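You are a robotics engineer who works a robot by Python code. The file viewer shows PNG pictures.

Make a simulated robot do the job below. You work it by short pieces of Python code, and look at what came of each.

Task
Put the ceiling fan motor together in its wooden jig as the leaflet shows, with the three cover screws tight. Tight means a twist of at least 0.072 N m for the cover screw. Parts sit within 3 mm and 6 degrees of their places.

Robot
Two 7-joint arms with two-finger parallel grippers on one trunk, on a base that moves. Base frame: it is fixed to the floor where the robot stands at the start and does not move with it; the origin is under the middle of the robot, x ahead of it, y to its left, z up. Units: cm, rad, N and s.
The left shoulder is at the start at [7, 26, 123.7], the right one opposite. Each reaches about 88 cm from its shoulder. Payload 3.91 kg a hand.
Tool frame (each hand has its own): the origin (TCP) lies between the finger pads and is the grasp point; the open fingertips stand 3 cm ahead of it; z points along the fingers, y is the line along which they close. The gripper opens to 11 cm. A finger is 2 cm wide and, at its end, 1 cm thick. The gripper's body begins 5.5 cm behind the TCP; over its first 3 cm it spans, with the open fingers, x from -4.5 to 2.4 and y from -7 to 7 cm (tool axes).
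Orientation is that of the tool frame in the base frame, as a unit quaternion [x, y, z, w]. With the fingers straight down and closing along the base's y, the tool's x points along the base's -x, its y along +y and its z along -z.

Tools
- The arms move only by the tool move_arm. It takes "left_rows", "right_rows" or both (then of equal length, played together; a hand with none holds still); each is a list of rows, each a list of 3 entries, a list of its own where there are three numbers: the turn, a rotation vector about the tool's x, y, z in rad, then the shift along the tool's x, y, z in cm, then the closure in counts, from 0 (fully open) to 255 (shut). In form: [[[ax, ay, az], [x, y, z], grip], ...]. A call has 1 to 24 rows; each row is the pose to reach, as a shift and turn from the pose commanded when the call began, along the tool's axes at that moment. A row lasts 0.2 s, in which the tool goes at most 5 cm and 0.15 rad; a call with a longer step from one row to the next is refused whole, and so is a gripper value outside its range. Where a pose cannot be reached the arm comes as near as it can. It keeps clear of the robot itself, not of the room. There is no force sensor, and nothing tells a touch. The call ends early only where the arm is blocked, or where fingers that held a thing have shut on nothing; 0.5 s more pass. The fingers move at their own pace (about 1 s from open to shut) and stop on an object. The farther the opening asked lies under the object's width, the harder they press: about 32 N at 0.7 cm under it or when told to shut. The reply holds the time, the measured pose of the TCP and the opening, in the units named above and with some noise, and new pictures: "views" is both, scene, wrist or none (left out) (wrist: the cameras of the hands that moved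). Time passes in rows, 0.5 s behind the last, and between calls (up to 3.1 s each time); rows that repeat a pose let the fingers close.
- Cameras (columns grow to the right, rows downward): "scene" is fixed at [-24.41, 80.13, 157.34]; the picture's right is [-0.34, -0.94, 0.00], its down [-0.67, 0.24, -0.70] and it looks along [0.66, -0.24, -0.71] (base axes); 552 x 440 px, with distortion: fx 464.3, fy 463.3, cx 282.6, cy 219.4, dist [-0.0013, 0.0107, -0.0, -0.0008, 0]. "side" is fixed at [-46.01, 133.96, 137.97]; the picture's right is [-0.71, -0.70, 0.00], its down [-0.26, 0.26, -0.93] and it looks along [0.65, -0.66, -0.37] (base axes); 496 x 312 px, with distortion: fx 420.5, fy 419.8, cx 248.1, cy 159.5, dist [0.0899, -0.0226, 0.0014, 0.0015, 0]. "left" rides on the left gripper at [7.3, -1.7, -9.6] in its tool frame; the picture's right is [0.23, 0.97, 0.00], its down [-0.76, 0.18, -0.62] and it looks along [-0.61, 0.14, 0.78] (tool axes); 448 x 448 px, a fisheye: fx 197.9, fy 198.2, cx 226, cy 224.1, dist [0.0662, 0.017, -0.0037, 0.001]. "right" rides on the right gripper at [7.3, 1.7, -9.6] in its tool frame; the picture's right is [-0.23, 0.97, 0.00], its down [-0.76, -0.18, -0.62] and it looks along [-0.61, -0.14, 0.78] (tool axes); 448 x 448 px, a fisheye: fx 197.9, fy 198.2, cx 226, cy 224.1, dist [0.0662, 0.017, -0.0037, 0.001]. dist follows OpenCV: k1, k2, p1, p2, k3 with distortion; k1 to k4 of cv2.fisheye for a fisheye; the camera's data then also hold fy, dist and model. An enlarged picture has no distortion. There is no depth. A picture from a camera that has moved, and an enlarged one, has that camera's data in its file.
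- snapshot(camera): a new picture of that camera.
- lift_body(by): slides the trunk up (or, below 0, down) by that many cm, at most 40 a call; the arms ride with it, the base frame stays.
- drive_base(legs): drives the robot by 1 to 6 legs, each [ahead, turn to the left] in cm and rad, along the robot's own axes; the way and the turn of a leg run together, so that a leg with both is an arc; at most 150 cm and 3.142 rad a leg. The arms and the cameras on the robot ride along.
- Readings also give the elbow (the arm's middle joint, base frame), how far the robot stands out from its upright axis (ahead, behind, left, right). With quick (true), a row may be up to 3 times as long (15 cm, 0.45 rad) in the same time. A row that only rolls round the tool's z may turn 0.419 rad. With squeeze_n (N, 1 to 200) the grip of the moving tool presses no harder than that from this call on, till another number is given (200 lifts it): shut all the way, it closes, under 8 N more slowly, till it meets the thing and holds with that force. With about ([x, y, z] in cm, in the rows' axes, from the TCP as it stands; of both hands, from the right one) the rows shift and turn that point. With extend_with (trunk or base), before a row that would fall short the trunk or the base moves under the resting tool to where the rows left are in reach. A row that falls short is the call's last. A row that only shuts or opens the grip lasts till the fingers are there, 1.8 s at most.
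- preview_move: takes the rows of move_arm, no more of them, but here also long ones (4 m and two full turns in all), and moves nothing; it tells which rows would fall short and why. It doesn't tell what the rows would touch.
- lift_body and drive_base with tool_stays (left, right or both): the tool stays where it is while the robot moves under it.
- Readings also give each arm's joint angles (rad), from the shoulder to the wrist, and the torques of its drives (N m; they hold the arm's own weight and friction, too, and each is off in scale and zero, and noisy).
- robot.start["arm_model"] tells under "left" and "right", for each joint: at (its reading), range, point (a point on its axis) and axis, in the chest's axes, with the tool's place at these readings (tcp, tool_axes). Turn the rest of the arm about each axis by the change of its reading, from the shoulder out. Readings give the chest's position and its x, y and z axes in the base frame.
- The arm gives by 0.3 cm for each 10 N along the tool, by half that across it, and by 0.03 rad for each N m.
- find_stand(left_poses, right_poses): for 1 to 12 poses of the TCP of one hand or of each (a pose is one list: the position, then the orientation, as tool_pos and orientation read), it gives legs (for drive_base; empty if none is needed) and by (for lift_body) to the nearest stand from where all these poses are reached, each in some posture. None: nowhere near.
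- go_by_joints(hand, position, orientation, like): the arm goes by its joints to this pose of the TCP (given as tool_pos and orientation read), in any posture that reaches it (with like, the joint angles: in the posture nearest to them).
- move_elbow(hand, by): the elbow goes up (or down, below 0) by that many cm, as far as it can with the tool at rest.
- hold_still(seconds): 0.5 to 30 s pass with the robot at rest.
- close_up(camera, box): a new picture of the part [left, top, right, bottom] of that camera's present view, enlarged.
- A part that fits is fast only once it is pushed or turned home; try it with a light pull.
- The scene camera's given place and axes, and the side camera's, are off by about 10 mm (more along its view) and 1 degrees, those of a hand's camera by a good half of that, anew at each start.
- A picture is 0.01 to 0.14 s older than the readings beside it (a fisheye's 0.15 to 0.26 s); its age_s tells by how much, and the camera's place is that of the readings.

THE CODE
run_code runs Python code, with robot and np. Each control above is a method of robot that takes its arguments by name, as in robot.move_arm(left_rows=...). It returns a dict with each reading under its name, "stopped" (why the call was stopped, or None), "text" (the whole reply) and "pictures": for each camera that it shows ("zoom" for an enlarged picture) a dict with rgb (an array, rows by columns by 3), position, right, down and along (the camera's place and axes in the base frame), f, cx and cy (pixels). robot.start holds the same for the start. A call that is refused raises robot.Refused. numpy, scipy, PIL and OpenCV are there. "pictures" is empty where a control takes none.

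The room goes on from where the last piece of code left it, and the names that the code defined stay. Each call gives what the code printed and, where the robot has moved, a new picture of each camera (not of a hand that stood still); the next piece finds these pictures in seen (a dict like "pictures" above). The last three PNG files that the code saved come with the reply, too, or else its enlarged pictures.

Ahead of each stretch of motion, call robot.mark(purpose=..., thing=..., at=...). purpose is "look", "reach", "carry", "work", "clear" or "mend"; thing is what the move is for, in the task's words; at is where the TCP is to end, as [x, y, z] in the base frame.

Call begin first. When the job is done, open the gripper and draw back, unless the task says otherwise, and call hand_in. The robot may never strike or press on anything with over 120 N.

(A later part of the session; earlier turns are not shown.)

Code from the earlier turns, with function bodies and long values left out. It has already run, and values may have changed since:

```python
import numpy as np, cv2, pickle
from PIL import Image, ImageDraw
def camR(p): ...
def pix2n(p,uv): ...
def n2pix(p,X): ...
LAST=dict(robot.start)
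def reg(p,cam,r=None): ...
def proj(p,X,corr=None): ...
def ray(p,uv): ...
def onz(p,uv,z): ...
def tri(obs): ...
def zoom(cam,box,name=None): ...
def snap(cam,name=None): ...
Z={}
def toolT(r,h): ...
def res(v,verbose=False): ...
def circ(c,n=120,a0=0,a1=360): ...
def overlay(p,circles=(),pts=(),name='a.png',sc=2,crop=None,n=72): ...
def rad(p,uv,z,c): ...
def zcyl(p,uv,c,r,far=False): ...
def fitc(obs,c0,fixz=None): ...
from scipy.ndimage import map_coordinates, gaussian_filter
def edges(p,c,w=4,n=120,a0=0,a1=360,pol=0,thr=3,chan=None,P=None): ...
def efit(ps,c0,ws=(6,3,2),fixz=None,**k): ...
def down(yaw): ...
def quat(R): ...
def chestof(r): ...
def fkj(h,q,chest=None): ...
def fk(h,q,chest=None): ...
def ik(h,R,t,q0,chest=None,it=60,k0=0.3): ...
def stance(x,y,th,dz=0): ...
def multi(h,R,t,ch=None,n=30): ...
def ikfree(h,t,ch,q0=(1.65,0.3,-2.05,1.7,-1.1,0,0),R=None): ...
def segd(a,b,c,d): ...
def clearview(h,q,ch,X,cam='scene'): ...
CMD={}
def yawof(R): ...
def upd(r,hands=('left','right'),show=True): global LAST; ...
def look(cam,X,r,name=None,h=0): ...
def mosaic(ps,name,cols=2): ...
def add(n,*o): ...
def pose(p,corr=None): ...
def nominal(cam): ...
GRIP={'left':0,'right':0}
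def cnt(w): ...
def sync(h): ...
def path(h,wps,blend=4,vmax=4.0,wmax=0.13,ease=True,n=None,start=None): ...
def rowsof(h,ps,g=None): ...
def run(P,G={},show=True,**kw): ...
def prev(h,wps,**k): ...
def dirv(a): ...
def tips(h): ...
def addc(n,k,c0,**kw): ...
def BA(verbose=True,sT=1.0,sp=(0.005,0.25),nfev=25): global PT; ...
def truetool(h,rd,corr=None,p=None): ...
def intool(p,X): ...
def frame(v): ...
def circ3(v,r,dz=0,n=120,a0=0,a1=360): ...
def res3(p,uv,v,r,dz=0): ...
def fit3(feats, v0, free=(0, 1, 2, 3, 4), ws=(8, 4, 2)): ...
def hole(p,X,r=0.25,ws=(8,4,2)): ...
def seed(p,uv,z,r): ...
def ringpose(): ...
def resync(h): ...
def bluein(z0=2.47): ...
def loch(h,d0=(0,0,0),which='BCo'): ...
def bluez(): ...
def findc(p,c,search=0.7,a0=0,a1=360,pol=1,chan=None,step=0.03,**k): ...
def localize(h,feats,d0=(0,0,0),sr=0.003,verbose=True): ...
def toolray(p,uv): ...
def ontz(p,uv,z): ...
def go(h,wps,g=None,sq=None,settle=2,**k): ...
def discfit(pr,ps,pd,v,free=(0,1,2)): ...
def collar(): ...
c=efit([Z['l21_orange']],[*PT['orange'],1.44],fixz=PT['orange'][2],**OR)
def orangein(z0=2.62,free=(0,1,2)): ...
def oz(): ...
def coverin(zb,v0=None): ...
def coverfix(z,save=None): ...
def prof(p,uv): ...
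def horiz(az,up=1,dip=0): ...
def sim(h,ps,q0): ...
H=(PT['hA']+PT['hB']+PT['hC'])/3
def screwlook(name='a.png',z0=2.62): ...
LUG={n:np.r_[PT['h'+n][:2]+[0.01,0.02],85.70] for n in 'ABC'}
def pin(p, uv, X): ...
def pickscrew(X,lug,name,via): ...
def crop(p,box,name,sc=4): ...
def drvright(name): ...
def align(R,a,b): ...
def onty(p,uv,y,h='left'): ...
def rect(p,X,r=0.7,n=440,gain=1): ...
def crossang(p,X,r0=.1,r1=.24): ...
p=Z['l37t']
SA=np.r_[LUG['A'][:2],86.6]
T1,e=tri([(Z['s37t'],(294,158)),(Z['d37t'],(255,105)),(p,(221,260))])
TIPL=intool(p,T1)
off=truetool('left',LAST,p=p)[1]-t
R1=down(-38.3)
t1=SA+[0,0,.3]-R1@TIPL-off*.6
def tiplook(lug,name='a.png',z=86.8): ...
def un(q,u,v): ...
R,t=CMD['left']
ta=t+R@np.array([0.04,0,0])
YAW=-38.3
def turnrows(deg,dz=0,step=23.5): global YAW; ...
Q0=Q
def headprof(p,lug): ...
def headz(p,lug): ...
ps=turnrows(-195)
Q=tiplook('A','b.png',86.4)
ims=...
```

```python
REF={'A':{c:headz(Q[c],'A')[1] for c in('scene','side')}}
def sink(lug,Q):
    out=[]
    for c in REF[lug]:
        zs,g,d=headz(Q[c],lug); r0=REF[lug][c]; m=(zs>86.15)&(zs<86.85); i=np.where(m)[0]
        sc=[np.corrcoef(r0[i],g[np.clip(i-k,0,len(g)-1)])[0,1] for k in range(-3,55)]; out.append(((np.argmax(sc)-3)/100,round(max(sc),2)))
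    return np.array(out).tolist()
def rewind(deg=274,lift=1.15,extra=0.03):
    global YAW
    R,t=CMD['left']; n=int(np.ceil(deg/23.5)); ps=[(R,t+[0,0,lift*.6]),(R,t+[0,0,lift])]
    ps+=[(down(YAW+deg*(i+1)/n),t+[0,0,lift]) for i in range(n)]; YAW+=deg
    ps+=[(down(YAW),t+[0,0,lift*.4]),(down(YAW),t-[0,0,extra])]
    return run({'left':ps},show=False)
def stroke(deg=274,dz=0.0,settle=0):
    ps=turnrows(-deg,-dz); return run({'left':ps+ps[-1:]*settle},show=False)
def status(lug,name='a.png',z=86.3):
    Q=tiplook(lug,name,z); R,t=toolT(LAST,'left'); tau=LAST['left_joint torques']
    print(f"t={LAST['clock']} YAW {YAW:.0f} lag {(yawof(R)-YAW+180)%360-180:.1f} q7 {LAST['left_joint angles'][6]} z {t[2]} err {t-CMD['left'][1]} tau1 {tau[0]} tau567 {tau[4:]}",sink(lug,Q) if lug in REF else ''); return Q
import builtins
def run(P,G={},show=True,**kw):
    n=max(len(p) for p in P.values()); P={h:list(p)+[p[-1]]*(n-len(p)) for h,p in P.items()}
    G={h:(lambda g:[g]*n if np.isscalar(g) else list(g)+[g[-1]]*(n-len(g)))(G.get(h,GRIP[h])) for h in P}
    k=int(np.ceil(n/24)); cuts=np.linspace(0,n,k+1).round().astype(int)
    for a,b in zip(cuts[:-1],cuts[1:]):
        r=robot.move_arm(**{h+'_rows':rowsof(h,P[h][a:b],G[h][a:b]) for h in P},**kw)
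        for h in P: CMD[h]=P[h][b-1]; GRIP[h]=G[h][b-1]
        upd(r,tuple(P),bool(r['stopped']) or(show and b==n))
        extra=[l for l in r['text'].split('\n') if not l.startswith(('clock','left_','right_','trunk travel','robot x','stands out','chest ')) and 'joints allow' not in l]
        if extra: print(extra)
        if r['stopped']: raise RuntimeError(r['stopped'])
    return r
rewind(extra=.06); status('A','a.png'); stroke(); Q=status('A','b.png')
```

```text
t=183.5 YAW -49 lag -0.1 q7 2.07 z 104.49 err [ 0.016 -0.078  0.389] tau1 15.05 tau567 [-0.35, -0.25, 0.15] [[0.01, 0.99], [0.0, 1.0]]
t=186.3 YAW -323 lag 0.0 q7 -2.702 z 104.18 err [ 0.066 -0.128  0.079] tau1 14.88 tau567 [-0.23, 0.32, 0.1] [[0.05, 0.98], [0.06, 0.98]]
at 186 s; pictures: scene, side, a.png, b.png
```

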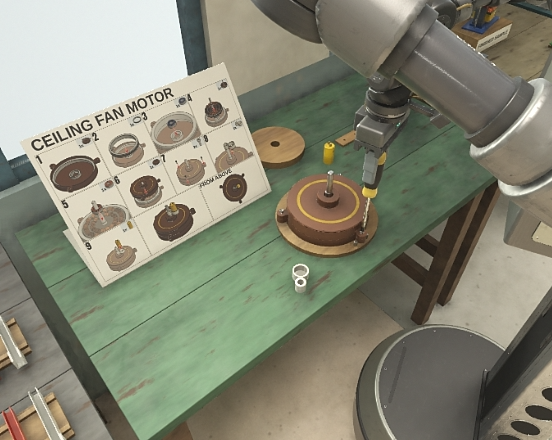

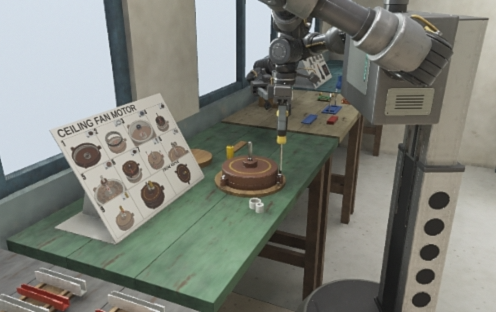

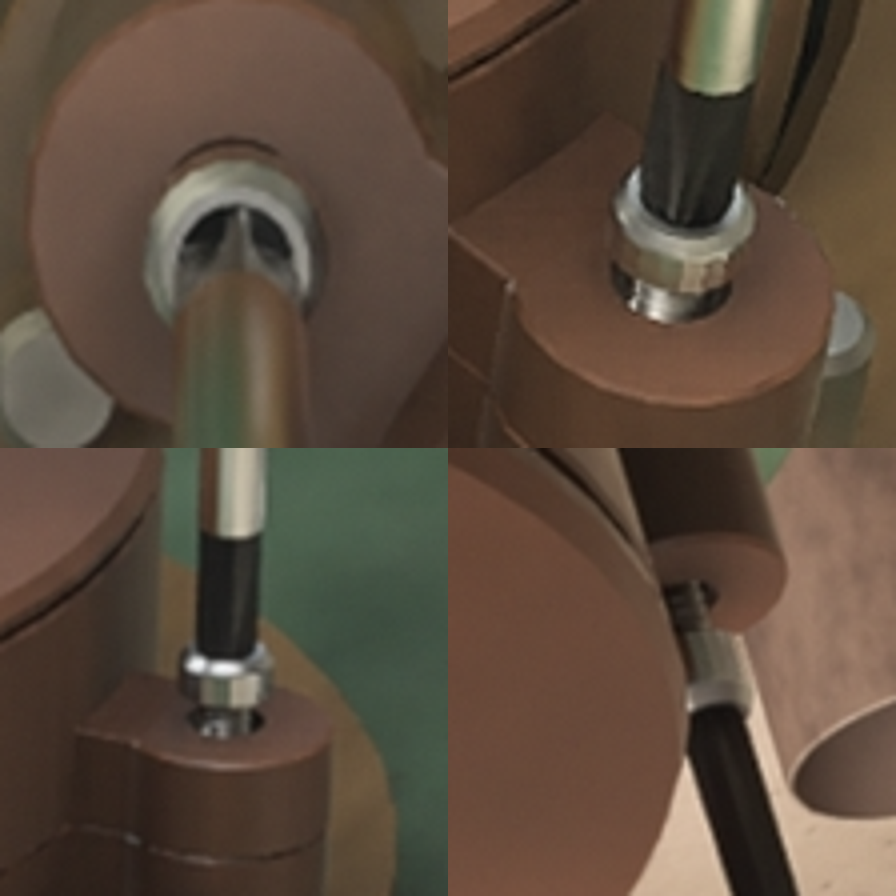

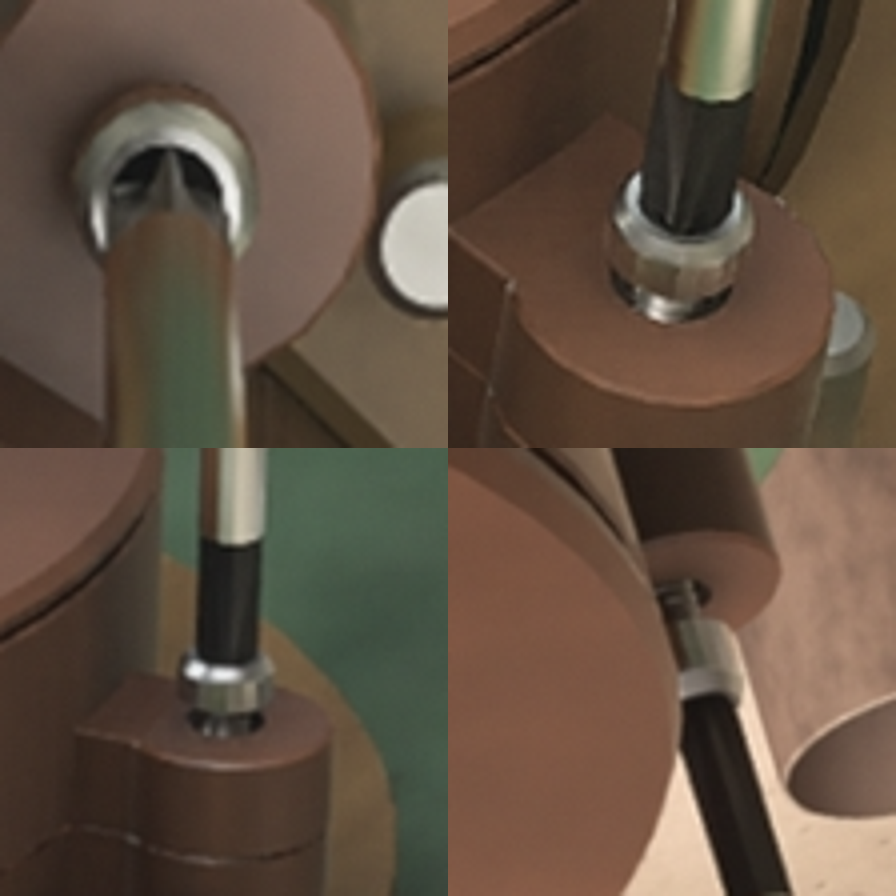

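```python
def strokes(lug,n):
    last=None
    for i in range(n):
        rewind(extra=.06); stroke(); Q=status(lug,'b.png',86.2)
        if lug in REF:
            s=sink(lug,Q)[-1][0]
            if last is not None and s-last<0.03: print('little progress'); break
            last=s
    return Q
Q=strokes('A',4)
ims=[{'rgb':cv2.resize(headprof(q[c],'A')[1][::-1].astype(np.uint8),None,fx=4,fy=4)} for c in('scene','side') for q in(Q0,Q)]; mosaic(ims,'a.png',4)
```

```text
t=192.9 YAW -323 lag 0.1 q7 -2.705 z 104.1 err [-0.004  0.042  0.059] tau1 15.91 tau567 [-0.02, -0.07, 0.07] [[0.12, 0.99], [0.12, 0.99]]
t=199.4 YAW -323 lag -0.1 q7 -2.71 z 104.13 err [ 0.106 -0.048  0.149] tau1 14.97 tau567 [0.01, -0.05, 0.08] [[0.17, 0.98], [0.18, 0.98]]
t=205.8 YAW -323 lag 0.2 q7 -2.704 z 104.03 err [0.066 0.012 0.109] tau1 13.82 tau567 [0.34, 0.0, 0.08] [[0.24, 0.99], [0.24, 0.98]]
t=212.5 YAW -323 lag 0.2 q7 -2.698 z 103.98 err [-0.074 -0.088  0.119] tau1 15.27 tau567 [0.1, 0.26, 0.16] [[0.29, 0.95], [0.29, 0.94]]
at 213 s; pictures: scene, side, b.png, a.png
```

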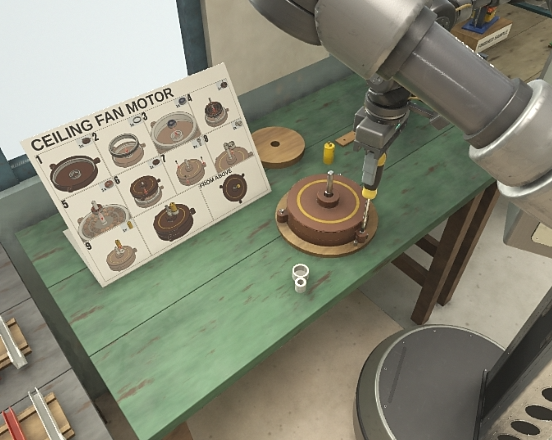

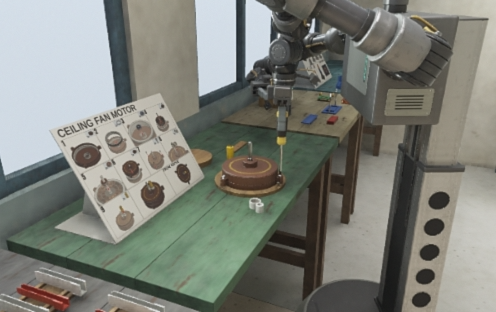

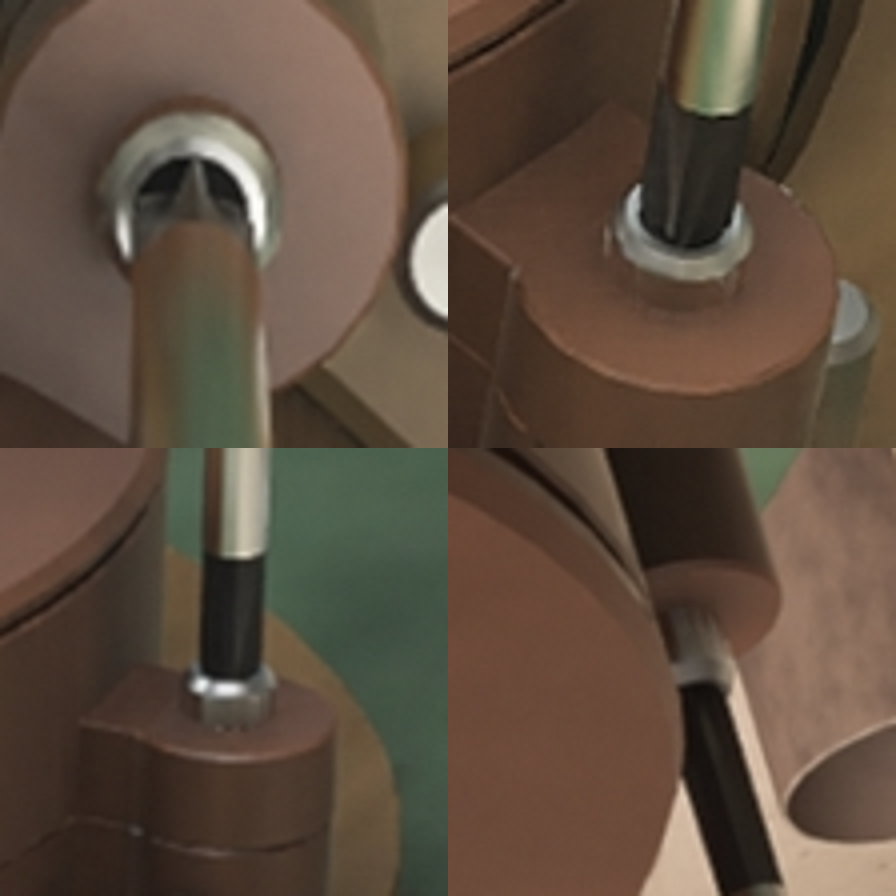

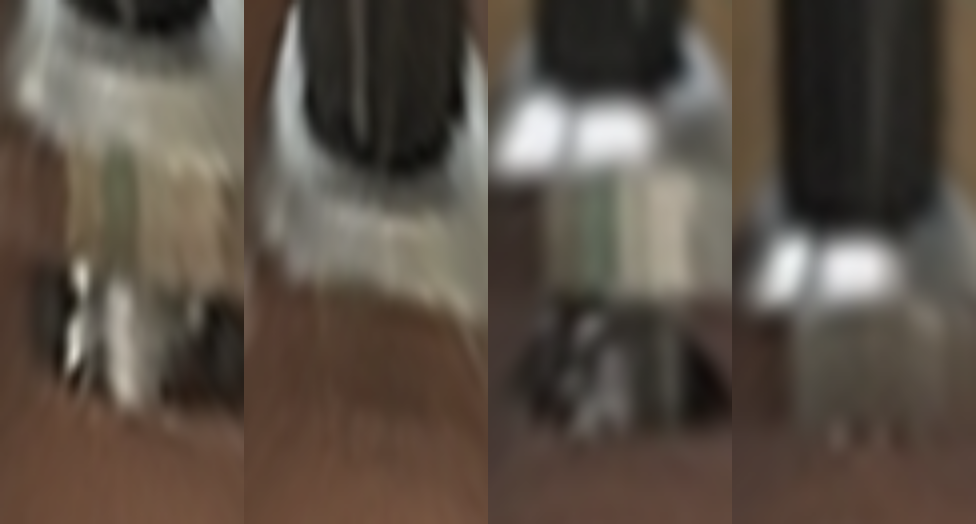

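```python
def tight(lug,steps,tau0=0.1):
    for d in steps:
        stroke(d); Q=status(lug,'b.png',86.1); R,t=toolT(LAST,'left')
        if LAST['left_joint torques'][6]<tau0-0.12 or (yawof(R)-YAW+180)%360-180>1.2: return True
    return False
rewind(extra=.3); done=tight('A',[180,94])
if not done:
    rewind(lift=1.4,extra=.1); done=tight('A',[70,70,47,47,40])
print(done)
```

```text
t=218.2 YAW -229 lag 0.3 q7 -1.054 z 104.03 err [ 0.026 -0.148  0.469] tau1 13.35 tau567 [0.47, -0.04, 0.04] [[0.34, 0.98], [0.34, 0.94]]
t=219.7 YAW -323 lag 1.1 q7 -2.683 z 104.02 err [ 0.106 -0.078  0.459] tau1 12.69 tau567 [0.69, -0.09, -0.47] [[0.34, 0.98], [0.35, 0.95]]
True
at 220 s; pictures: scene, side, b.png
```

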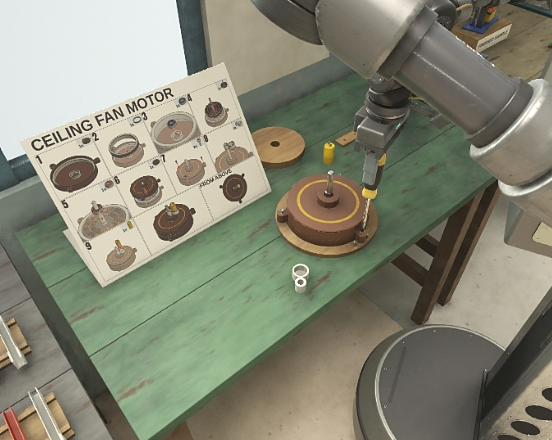

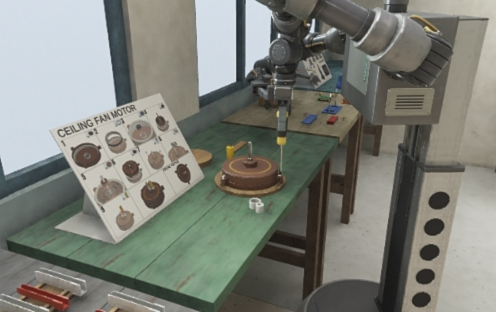

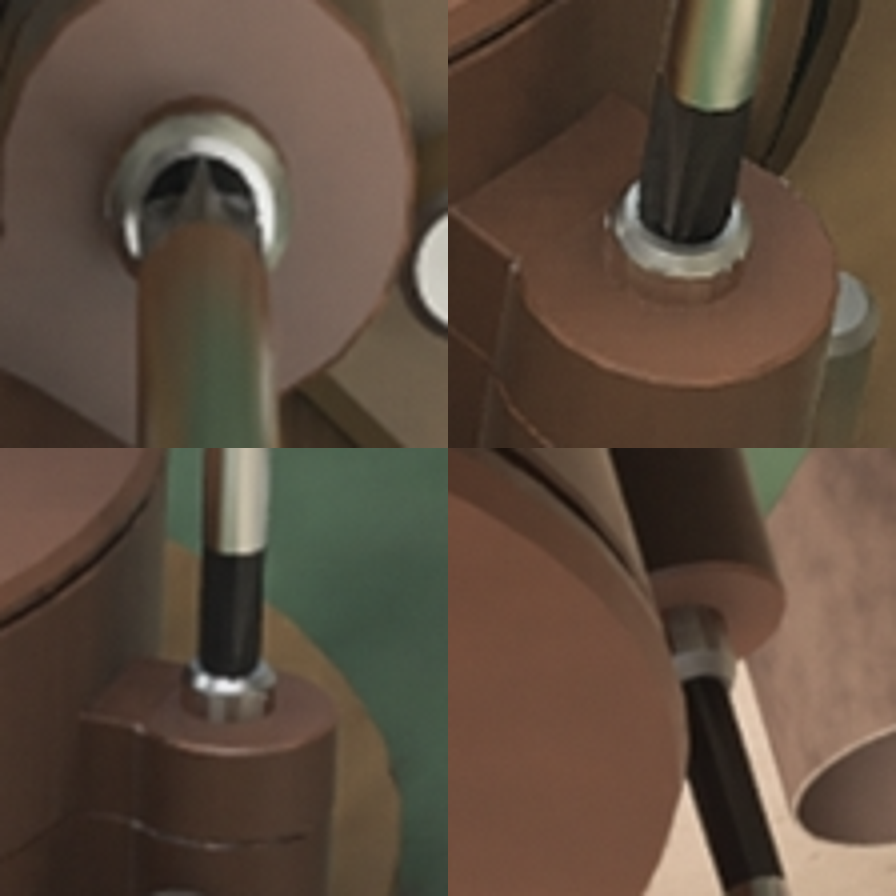

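```python
print(CMD['left'][1]-LUG['A'],LAST['left_opening']); OFFA=CMD['left'][1]-LUG['A']
def tolug(lug,yaw,z=107.2):
    global YAW
    R,t=CMD['left']; tg=np.r_[(LUG[lug]+OFFA)[:2],z]
    robot.mark(purpose='carry',thing='screwdriver to the next cover screw',at=[float(tg[0]),float(tg[1]),105.0])
    y0=YAW+1.2; ps=[(down(y0),t+[0,0,.5]),(down(y0),t+[0,0,1.6]),(down(y0),t+[0,0,3.2])]
    n=int(np.ceil(abs(yaw-y0)/23.5)); t0=t+[0,0,4]
    for i in range(1,n+1):
        s=i/n; e=3*s*s-2*s**3; ps.append((down(y0+(yaw-y0)*s),t0+(tg-t0)*e+[0,0,.8*np.sin(np.pi*s)]))
    r=run({'left':ps+ps[-1:]}); YAW=yaw; return r
tolug('B',-30)
p=look('left',np.r_[LUG['B'][:2],86.6],.8)
def headfind(p,lug,z=86.58):
    c=findc(p,[*LUG[lug][:2],z,.36],pol=-1,search=.5,step=.015); c,q=efit([p],c,ws=(3,2),pol=-1,fixz=z,n=40); print('head',c,q); return c
c=headfind(p,'B'); print(crossang(p,c[:3]-[0,0,.1])); mosaic([p,rect(p,c)],'a.png')
Z['s38']=look('scene',[*H[:2],86],11,'b.png')
```

```text
[ 0.073  0.007 17.861] 2.89
Traceback (most recent call last):
  File "code116", line 12, in <module>
    tolug('B',-30)
    ~~~~~^^^^^^^^^
  File "code116", line 11, in tolug
    r=run({'left':ps+ps[-1:]}); YAW=yaw; return r
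  File "code113", line 26, in run
    r=robot.move_arm(**{h+'_rows':rowsof(h,P[h][a:b],G[h][a:b]) for h in P},**kw)
Refused: row 4 steps farther than a row can; nothing moved
at 220 s; pictures: scene, side
```

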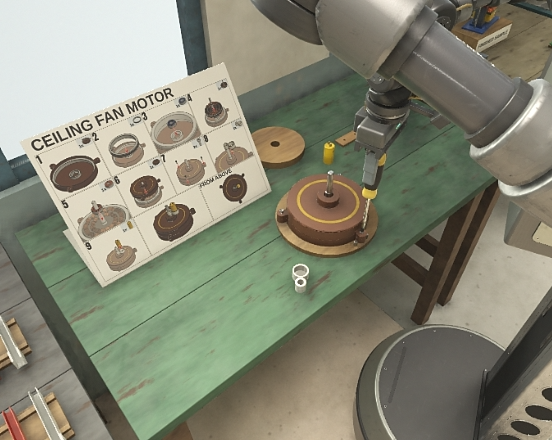

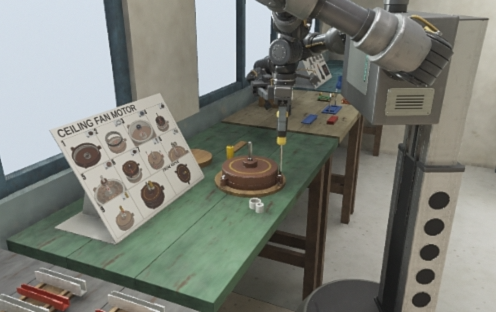

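```python
def tolug(lug,yaw,z=107.0,via=None):
    global YAW
    R,t=CMD['left']; tg=np.r_[(LUG[lug]+OFFA)[:2],z]
    robot.mark(purpose='carry',thing='screwdriver to the next cover screw',at=[float(tg[0]),float(tg[1]),105.0])
    y=YAW+1.2; ps=[(down(y),t+[0,0,.5]),(down(y),t+[0,0,1.6])]; y+=8.3; ps.append((down(y),t+[0,0,3.3]))
    n=9; t0=t+[0,0,4]
    for i in range(1,n+1):
        s=i/n; e=3*s*s-2*s**3; y+=8.3; ps.append((down(y),t0+(tg-t0)*e+[0,0,.8*np.sin(np.pi*s)]+(0 if via is None else via*4*e*(1-e))))
    n=int(np.ceil((yaw-y)/23.5)); ps+=[(down(y+(yaw-y)*i/n),tg) for i in range(1,n+1)]
    r=run({'left':ps+ps[-1:]}); YAW=yaw; return r
tolug('B',-30)
p=look('left',np.r_[LUG['B'][:2],86.6],.8)
def headfind(p,lug,z=86.58):
    c=findc(p,[*LUG[lug][:2],z,.36],pol=-1,search=.5,step=.015); c,q=efit([p],c,ws=(3,2),pol=-1,fixz=z,n=40); print('head',c,q); return c
c=headfind(p,'B'); print(crossang(p,c[:3]-[0,0,.1])); mosaic([p,rect(p,c)],'a.png')
Z['s38']=look('scene',[*H[:2],86],11,'b.png')
```

```text
t=225.0 left pos [ 40.07  56.7  106.97] yaw -30.0 zaxis [ 0.005  0.003 -1.   ] open 2.89 q [ 2.028  0.129 -1.965  1.646 -1.204  0.424  1.742] tau [21.41  1.98  6.59 -2.94 -0.05 -0.03  0.07] err [ 0.005  0.022 -0.03 ] [ 0.003 -0.005 -0.   ]
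head [39.985 56.626 86.58   0.364] [(40, 0.001)]
(np.float64(28.6), np.float64(7.2))
at 225 s; pictures: scene, left, side, a.png, b.png
```

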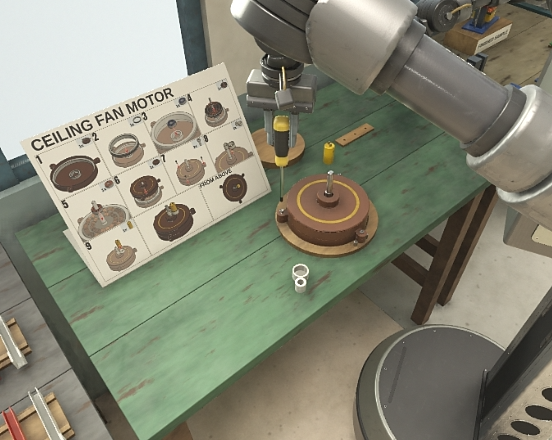

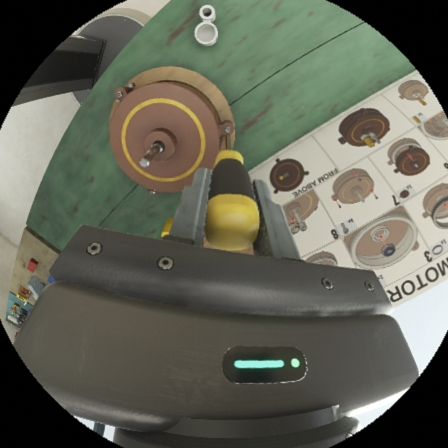

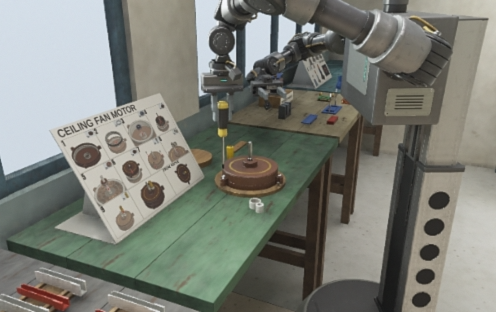

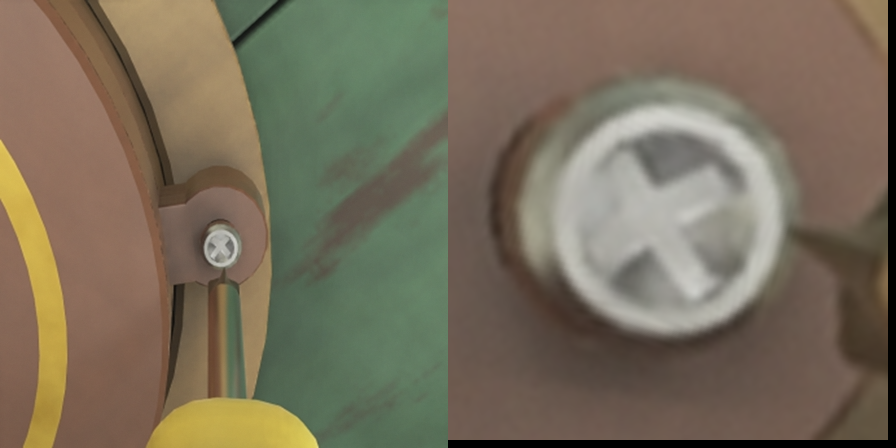

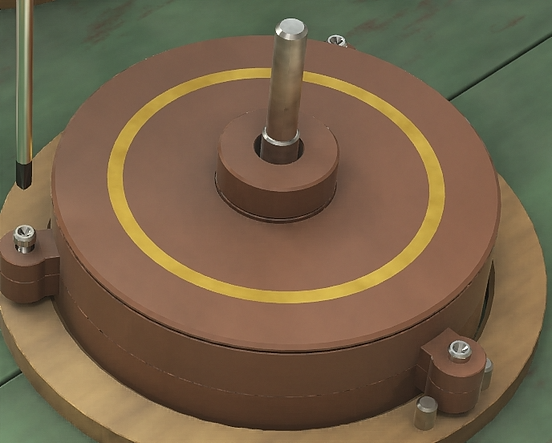

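```python
d=intool(p,c)-TIPL; print(d)
R,t=CMD['left']; t1=t+R@np.array([d[0],d[1],0])*.7; t1[2]=105.0
r=go('left',[(down(26),t1)],wmax=.145,settle=1); YAW=26
Q=tiplook('B')
```

```text
[ 0.046 -0.179  2.36 ]
t=226.9 left pos [ 40.06  56.63 105.13] yaw 25.8 zaxis [-0.001  0.004 -1.   ] open 2.89 q [ 1.953  0.134 -1.913  1.634 -1.264  0.36   2.702] tau [21.21  1.65  7.01 -2.94 -0.05 -0.08  0.13] err [0.085 0.045 0.13 ] [ 0.004  0.001 -0.004]
at 227 s; pictures: scene, left, side, a.png
```

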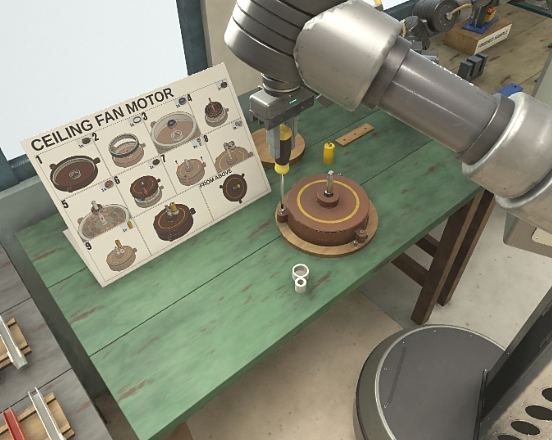

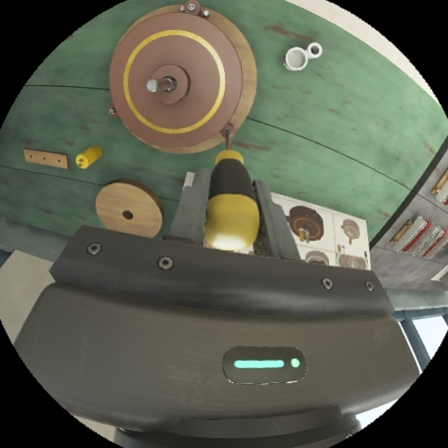

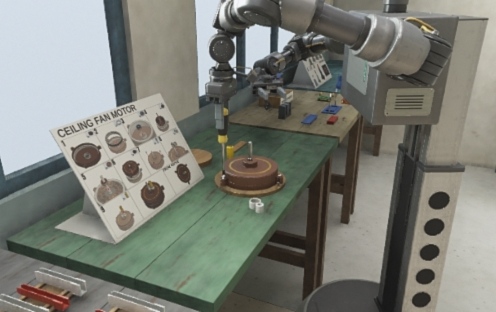

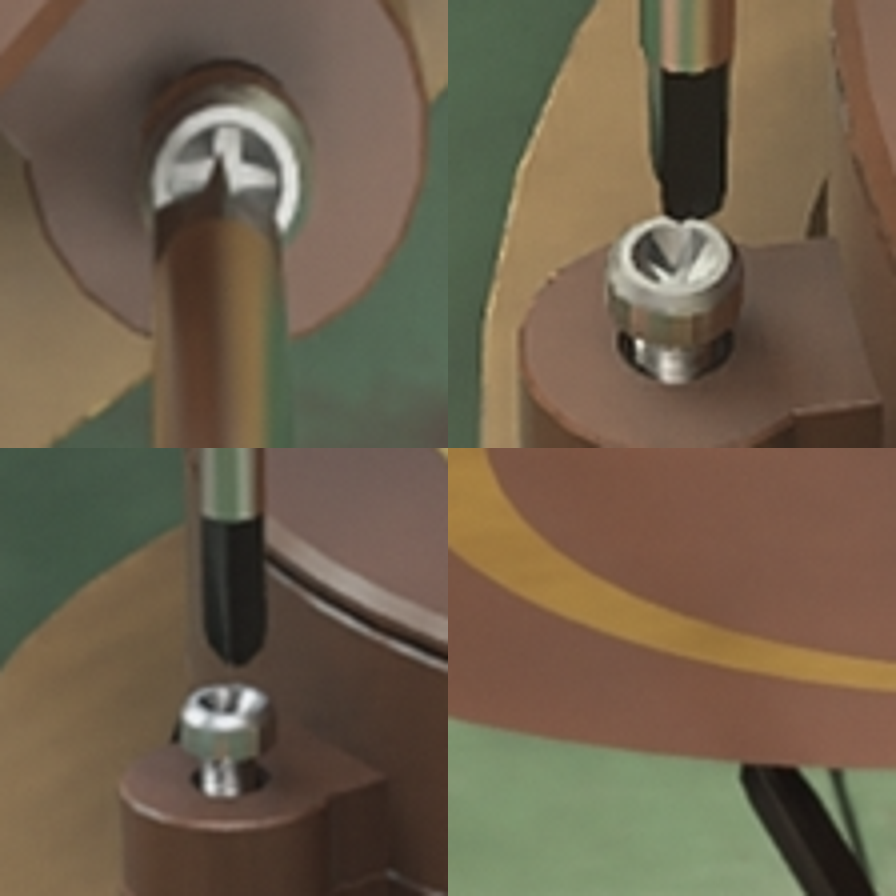

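```python
robot.mark(purpose='work',thing='cover screw (left)',at=[40.0,56.7,104.2])
R,t=CMD['left']; ta=t+.08*dirv(70)
r=run({'left':[(R,ta-[0,0,z]) for z in(.3,.65,.85)]},show=False)
Q=status('B','a.png',86.4); REF['B']={c:headz(Q[c],'B')[1] for c in('scene','side')}; QB0=Q
stroke(310); Q=status('B','b.png',86.3)
if sink('B',Q)[1][0]>=0.03: Q=strokes('B',1)
```

```text
t=227.8 YAW 26 lag -0.2 q7 2.707 z 104.52 err [-0.042 -0.07   0.37 ] tau1 18.23 tau567 [-0.24, 0.2, 0.13] 
t=231.1 YAW -284 lag -0.1 q7 -2.56 z 104.35 err [ 0.008 -0.09   0.2  ] tau1 20.13 tau567 [0.09, 0.05, 0.05] [[0.07, 1.0], [0.06, 1.0]]
t=237.6 YAW -284 lag -0.2 q7 -2.559 z 104.25 err [-0.042  0.02   0.16 ] tau1 19.02 tau567 [0.21, 0.1, 0.06] [[0.12, 0.99], [0.12, 1.0]]
at 238 s; pictures: scene, left, side, a.png, b.png
```

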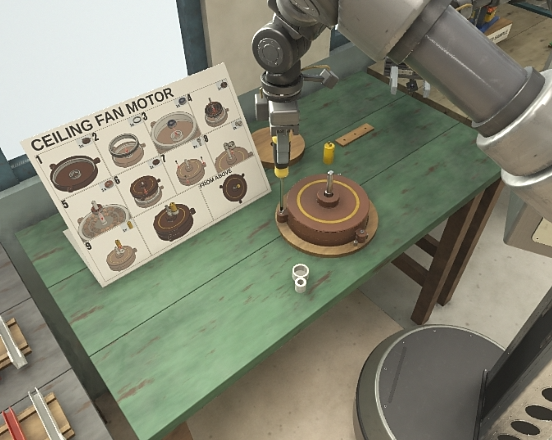

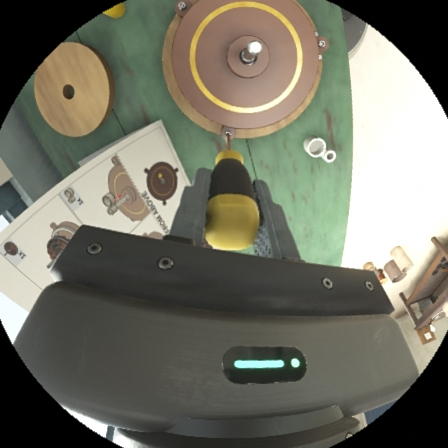

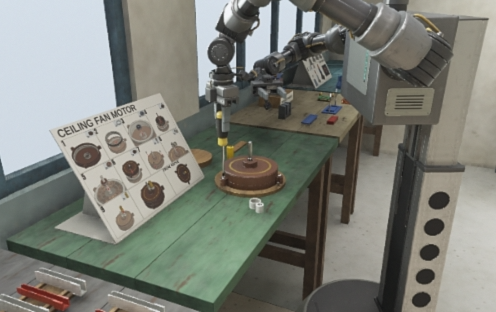

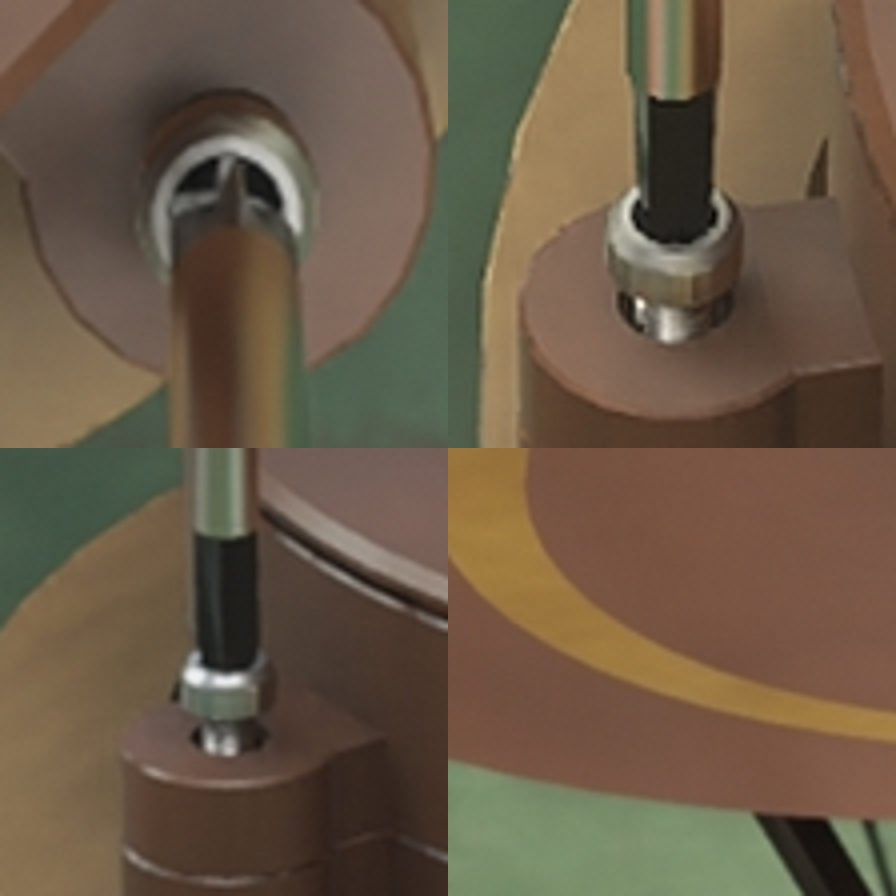

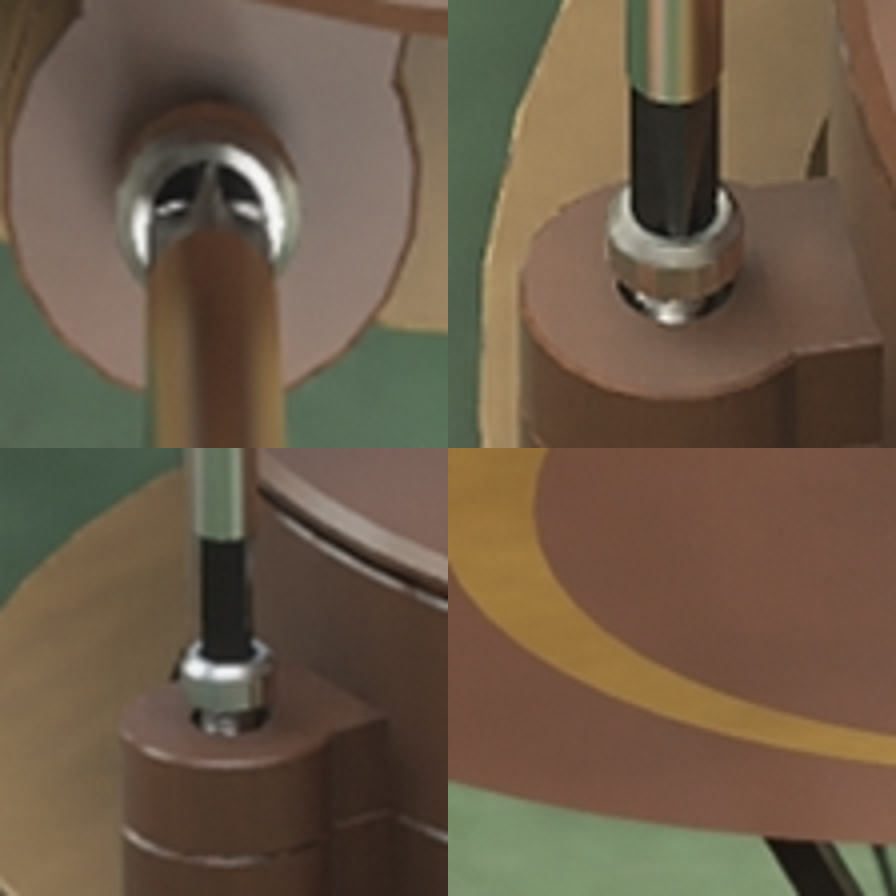

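```python
Q=strokes('B',4)
def tight(lug,steps,tau0=0.1):
    for d in steps:
        stroke(d); Q=status(lug,'b.png',86.1)
        if LAST['left_joint torques'][6]<tau0-0.2: return True
    return False
rewind(extra=.3); done=tight('B',[164,47,23,23,23]); print(done)
```

```text
t=244.0 YAW -284 lag -0.2 q7 -2.555 z 104.2 err [-0.002 -0.02   0.17 ] tau1 19.05 tau567 [0.07, 0.13, 0.06] [[0.18, 0.98], [0.18, 0.99]]
t=250.6 YAW -284 lag -0.4 q7 -2.557 z 104.15 err [ 0.088 -0.06   0.18 ] tau1 18.99 tau567 [0.0, 0.06, 0.06] [[0.24, 0.97], [0.24, 0.98]]
t=257.2 YAW -284 lag -0.5 q7 -2.548 z 104.07 err [-0.042 -0.1    0.16 ] tau1 18.38 tau567 [0.26, 0.5, 0.07] [[0.31, 0.99], [0.3, 0.98]]
t=263.7 YAW -284 lag -0.1 q7 -2.557 z 104.07 err [-0.032 -0.     0.22 ] tau1 19.97 tau567 [0.08, 0.08, 0.06] [[0.36, 0.98], [0.36, 0.97]]
t=269.3 YAW -174 lag 0.3 q7 -0.653 z 104.0 err [-0.002 -0.03   0.45 ] tau1 17.03 tau567 [0.26, -0.32, 0.05] [[0.4, 0.98], [0.4, 0.97]]
t=270.1 YAW -221 lag 0.8 q7 -1.459 z 103.99 err [-0.022 -0.01   0.44 ] tau1 16.62 tau567 [0.34, -0.06, -0.34] [[0.39, 0.97], [0.4, 0.97]]
True
at 270 s; pictures: scene, left, side, b.png
```

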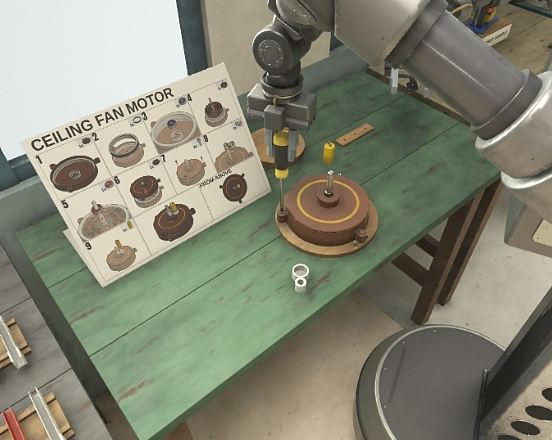

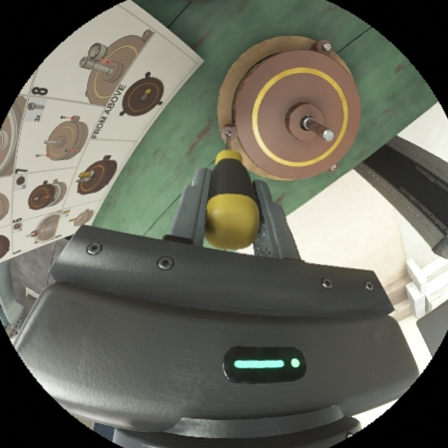

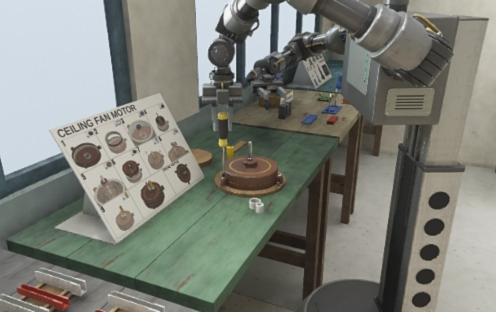

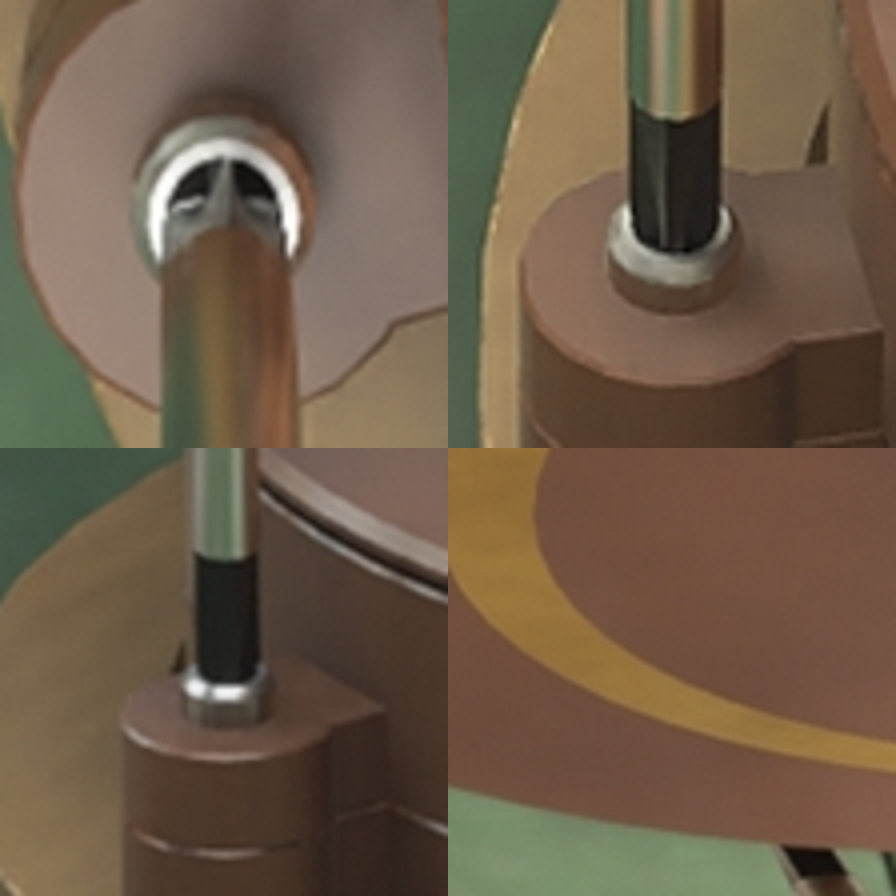

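```python
tolug('C',-45,via=1.5*dirv(21))
p=look('left',np.r_[LUG['C'][:2],86.6],.8)
c=headfind(p,'C'); print(crossang(p,c[:3]-[0,0,.1])); mosaic([p,rect(p,c)],'a.png')
d=intool(p,c)-TIPL; print(d)
Q=tiplook('C','b.png')
```

```text
t=273.9 left pos [ 46.26  40.35 106.95] yaw -45.0 zaxis [ 0.  0. -1.] open 2.89 q [ 2.026 -0.227 -1.838  1.531 -1.211  0.457  1.754] tau [18.16  5.49  6.04 -3.16  0.   -0.11  0.06] err [-0.006 -0.045 -0.05 ] [ 0.  0. -0.]
head [46.245 40.479 86.58   0.364] [(40, 0.001)]
(np.float64(-10.3), np.float64(7.5))
[-0.004  0.013  2.333]
at 274 s; pictures: scene, left, side, a.png, b.png
```

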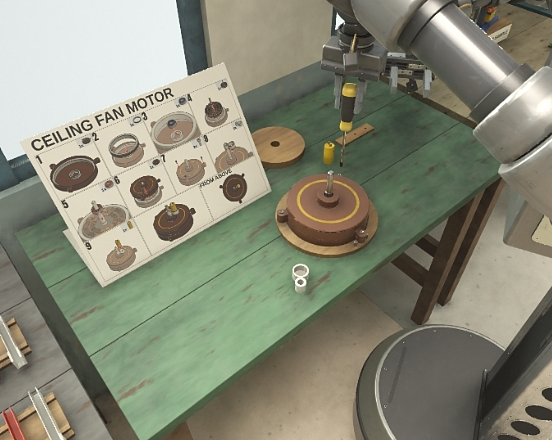

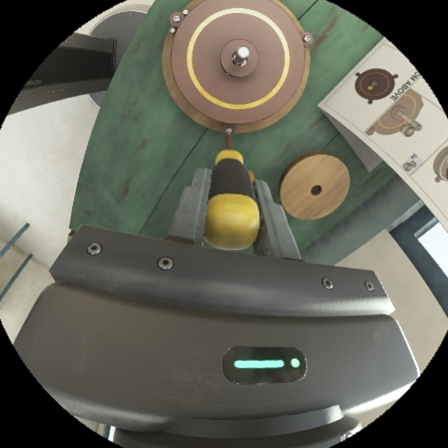

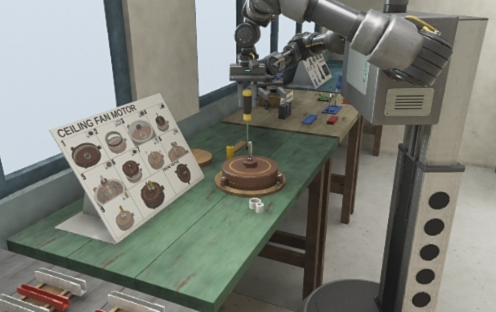

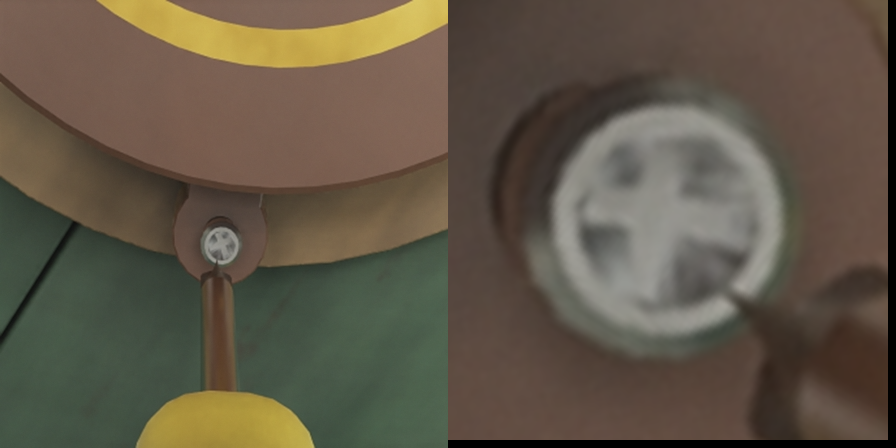

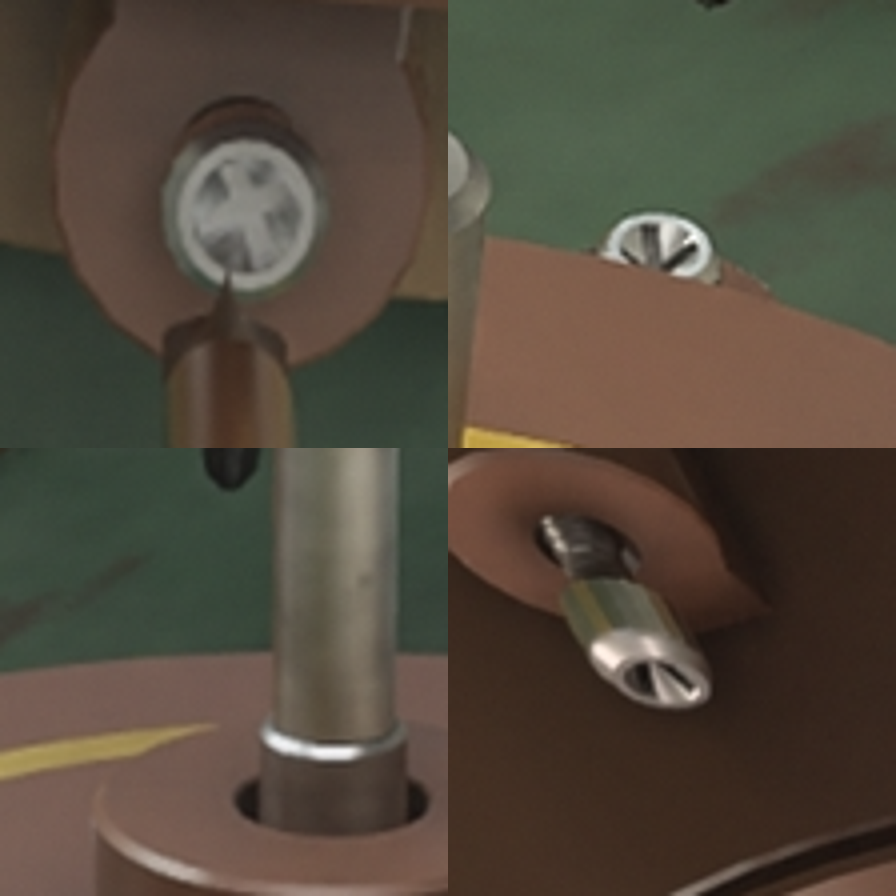

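```python
x,y=CMD['left'][1][:2]
robot.mark(purpose='reach',thing='third cover screw with the screwdriver',at=[x,y,105.0])
go('left',[(down(-12),[x,y,105.0])],wmax=.145,settle=1); YAW=-12
Q=status('C','a.png',86.7)
```

```text
t=275.3 left pos [ 46.16  40.47 105.02] yaw -12.1 zaxis [ 0.     0.002 -1.   ] open 2.89 q [ 1.974 -0.229 -1.836  1.529 -1.227  0.407  2.325] tau [18.57  4.74  6.58 -2.77 -0.08 -0.1   0.11] err [-0.106  0.075  0.02 ] [ 0.002 -0.    -0.001]
t=275.3 YAW -12 lag -0.1 q7 2.325 z 105.02 err [-0.106  0.075  0.02 ] tau1 18.57 tau567 [-0.08, -0.1, 0.11]
at 275 s; pictures: scene, left, side, a.png
```

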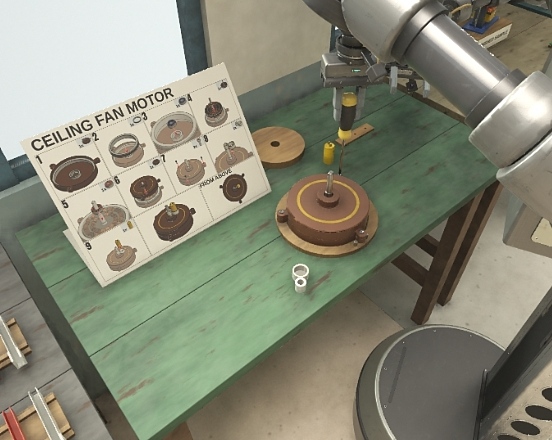

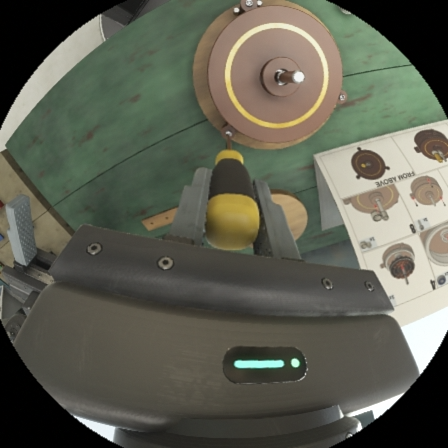

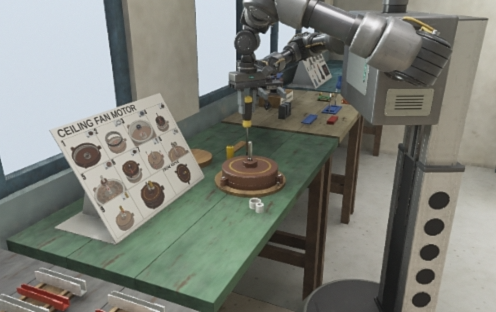

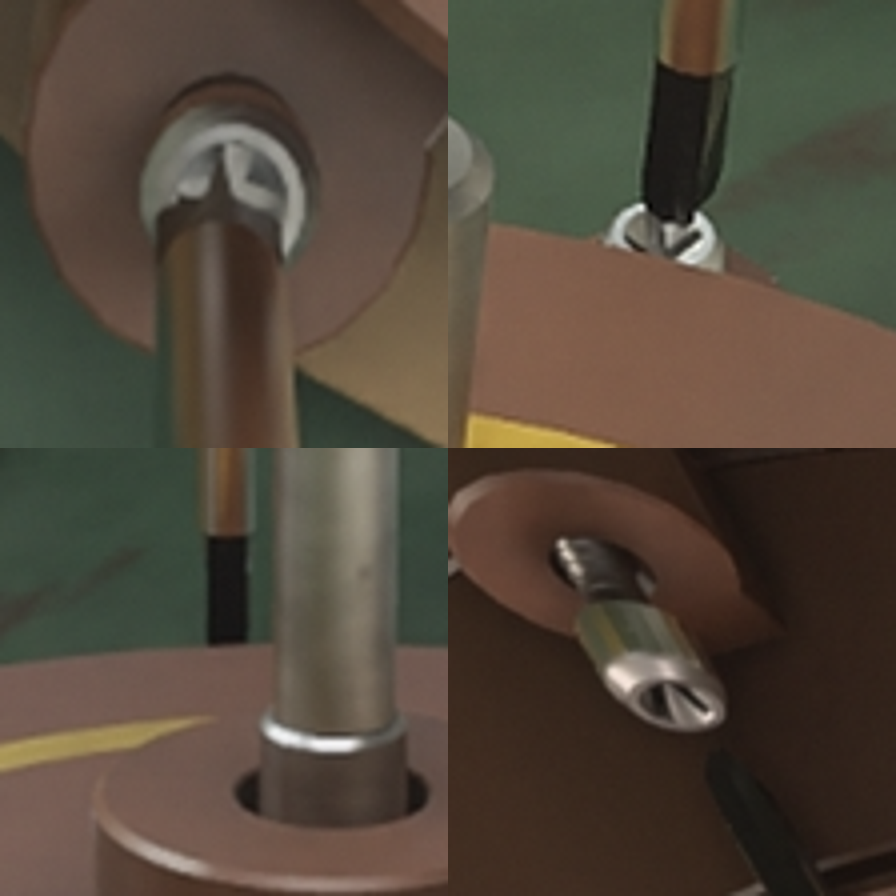

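```python
R,t=CMD['left']
robot.mark(purpose='work',thing='third cover screw, driven with the screwdriver',at=list(t-[0,0,1.2]))
run({'left':[(R,t-[0,0,d]) for d in (.3,.65,.85)]},show=False)
Q=status('C','a.png',86.4)
```

```text
t=276.1 YAW -12 lag -0.2 q7 2.327 z 104.36 err [-0.186  0.075  0.21 ] tau1 15.77 tau567 [-0.1, 0.26, 0.09]
at 276 s; pictures: scene, left, side, a.png
```

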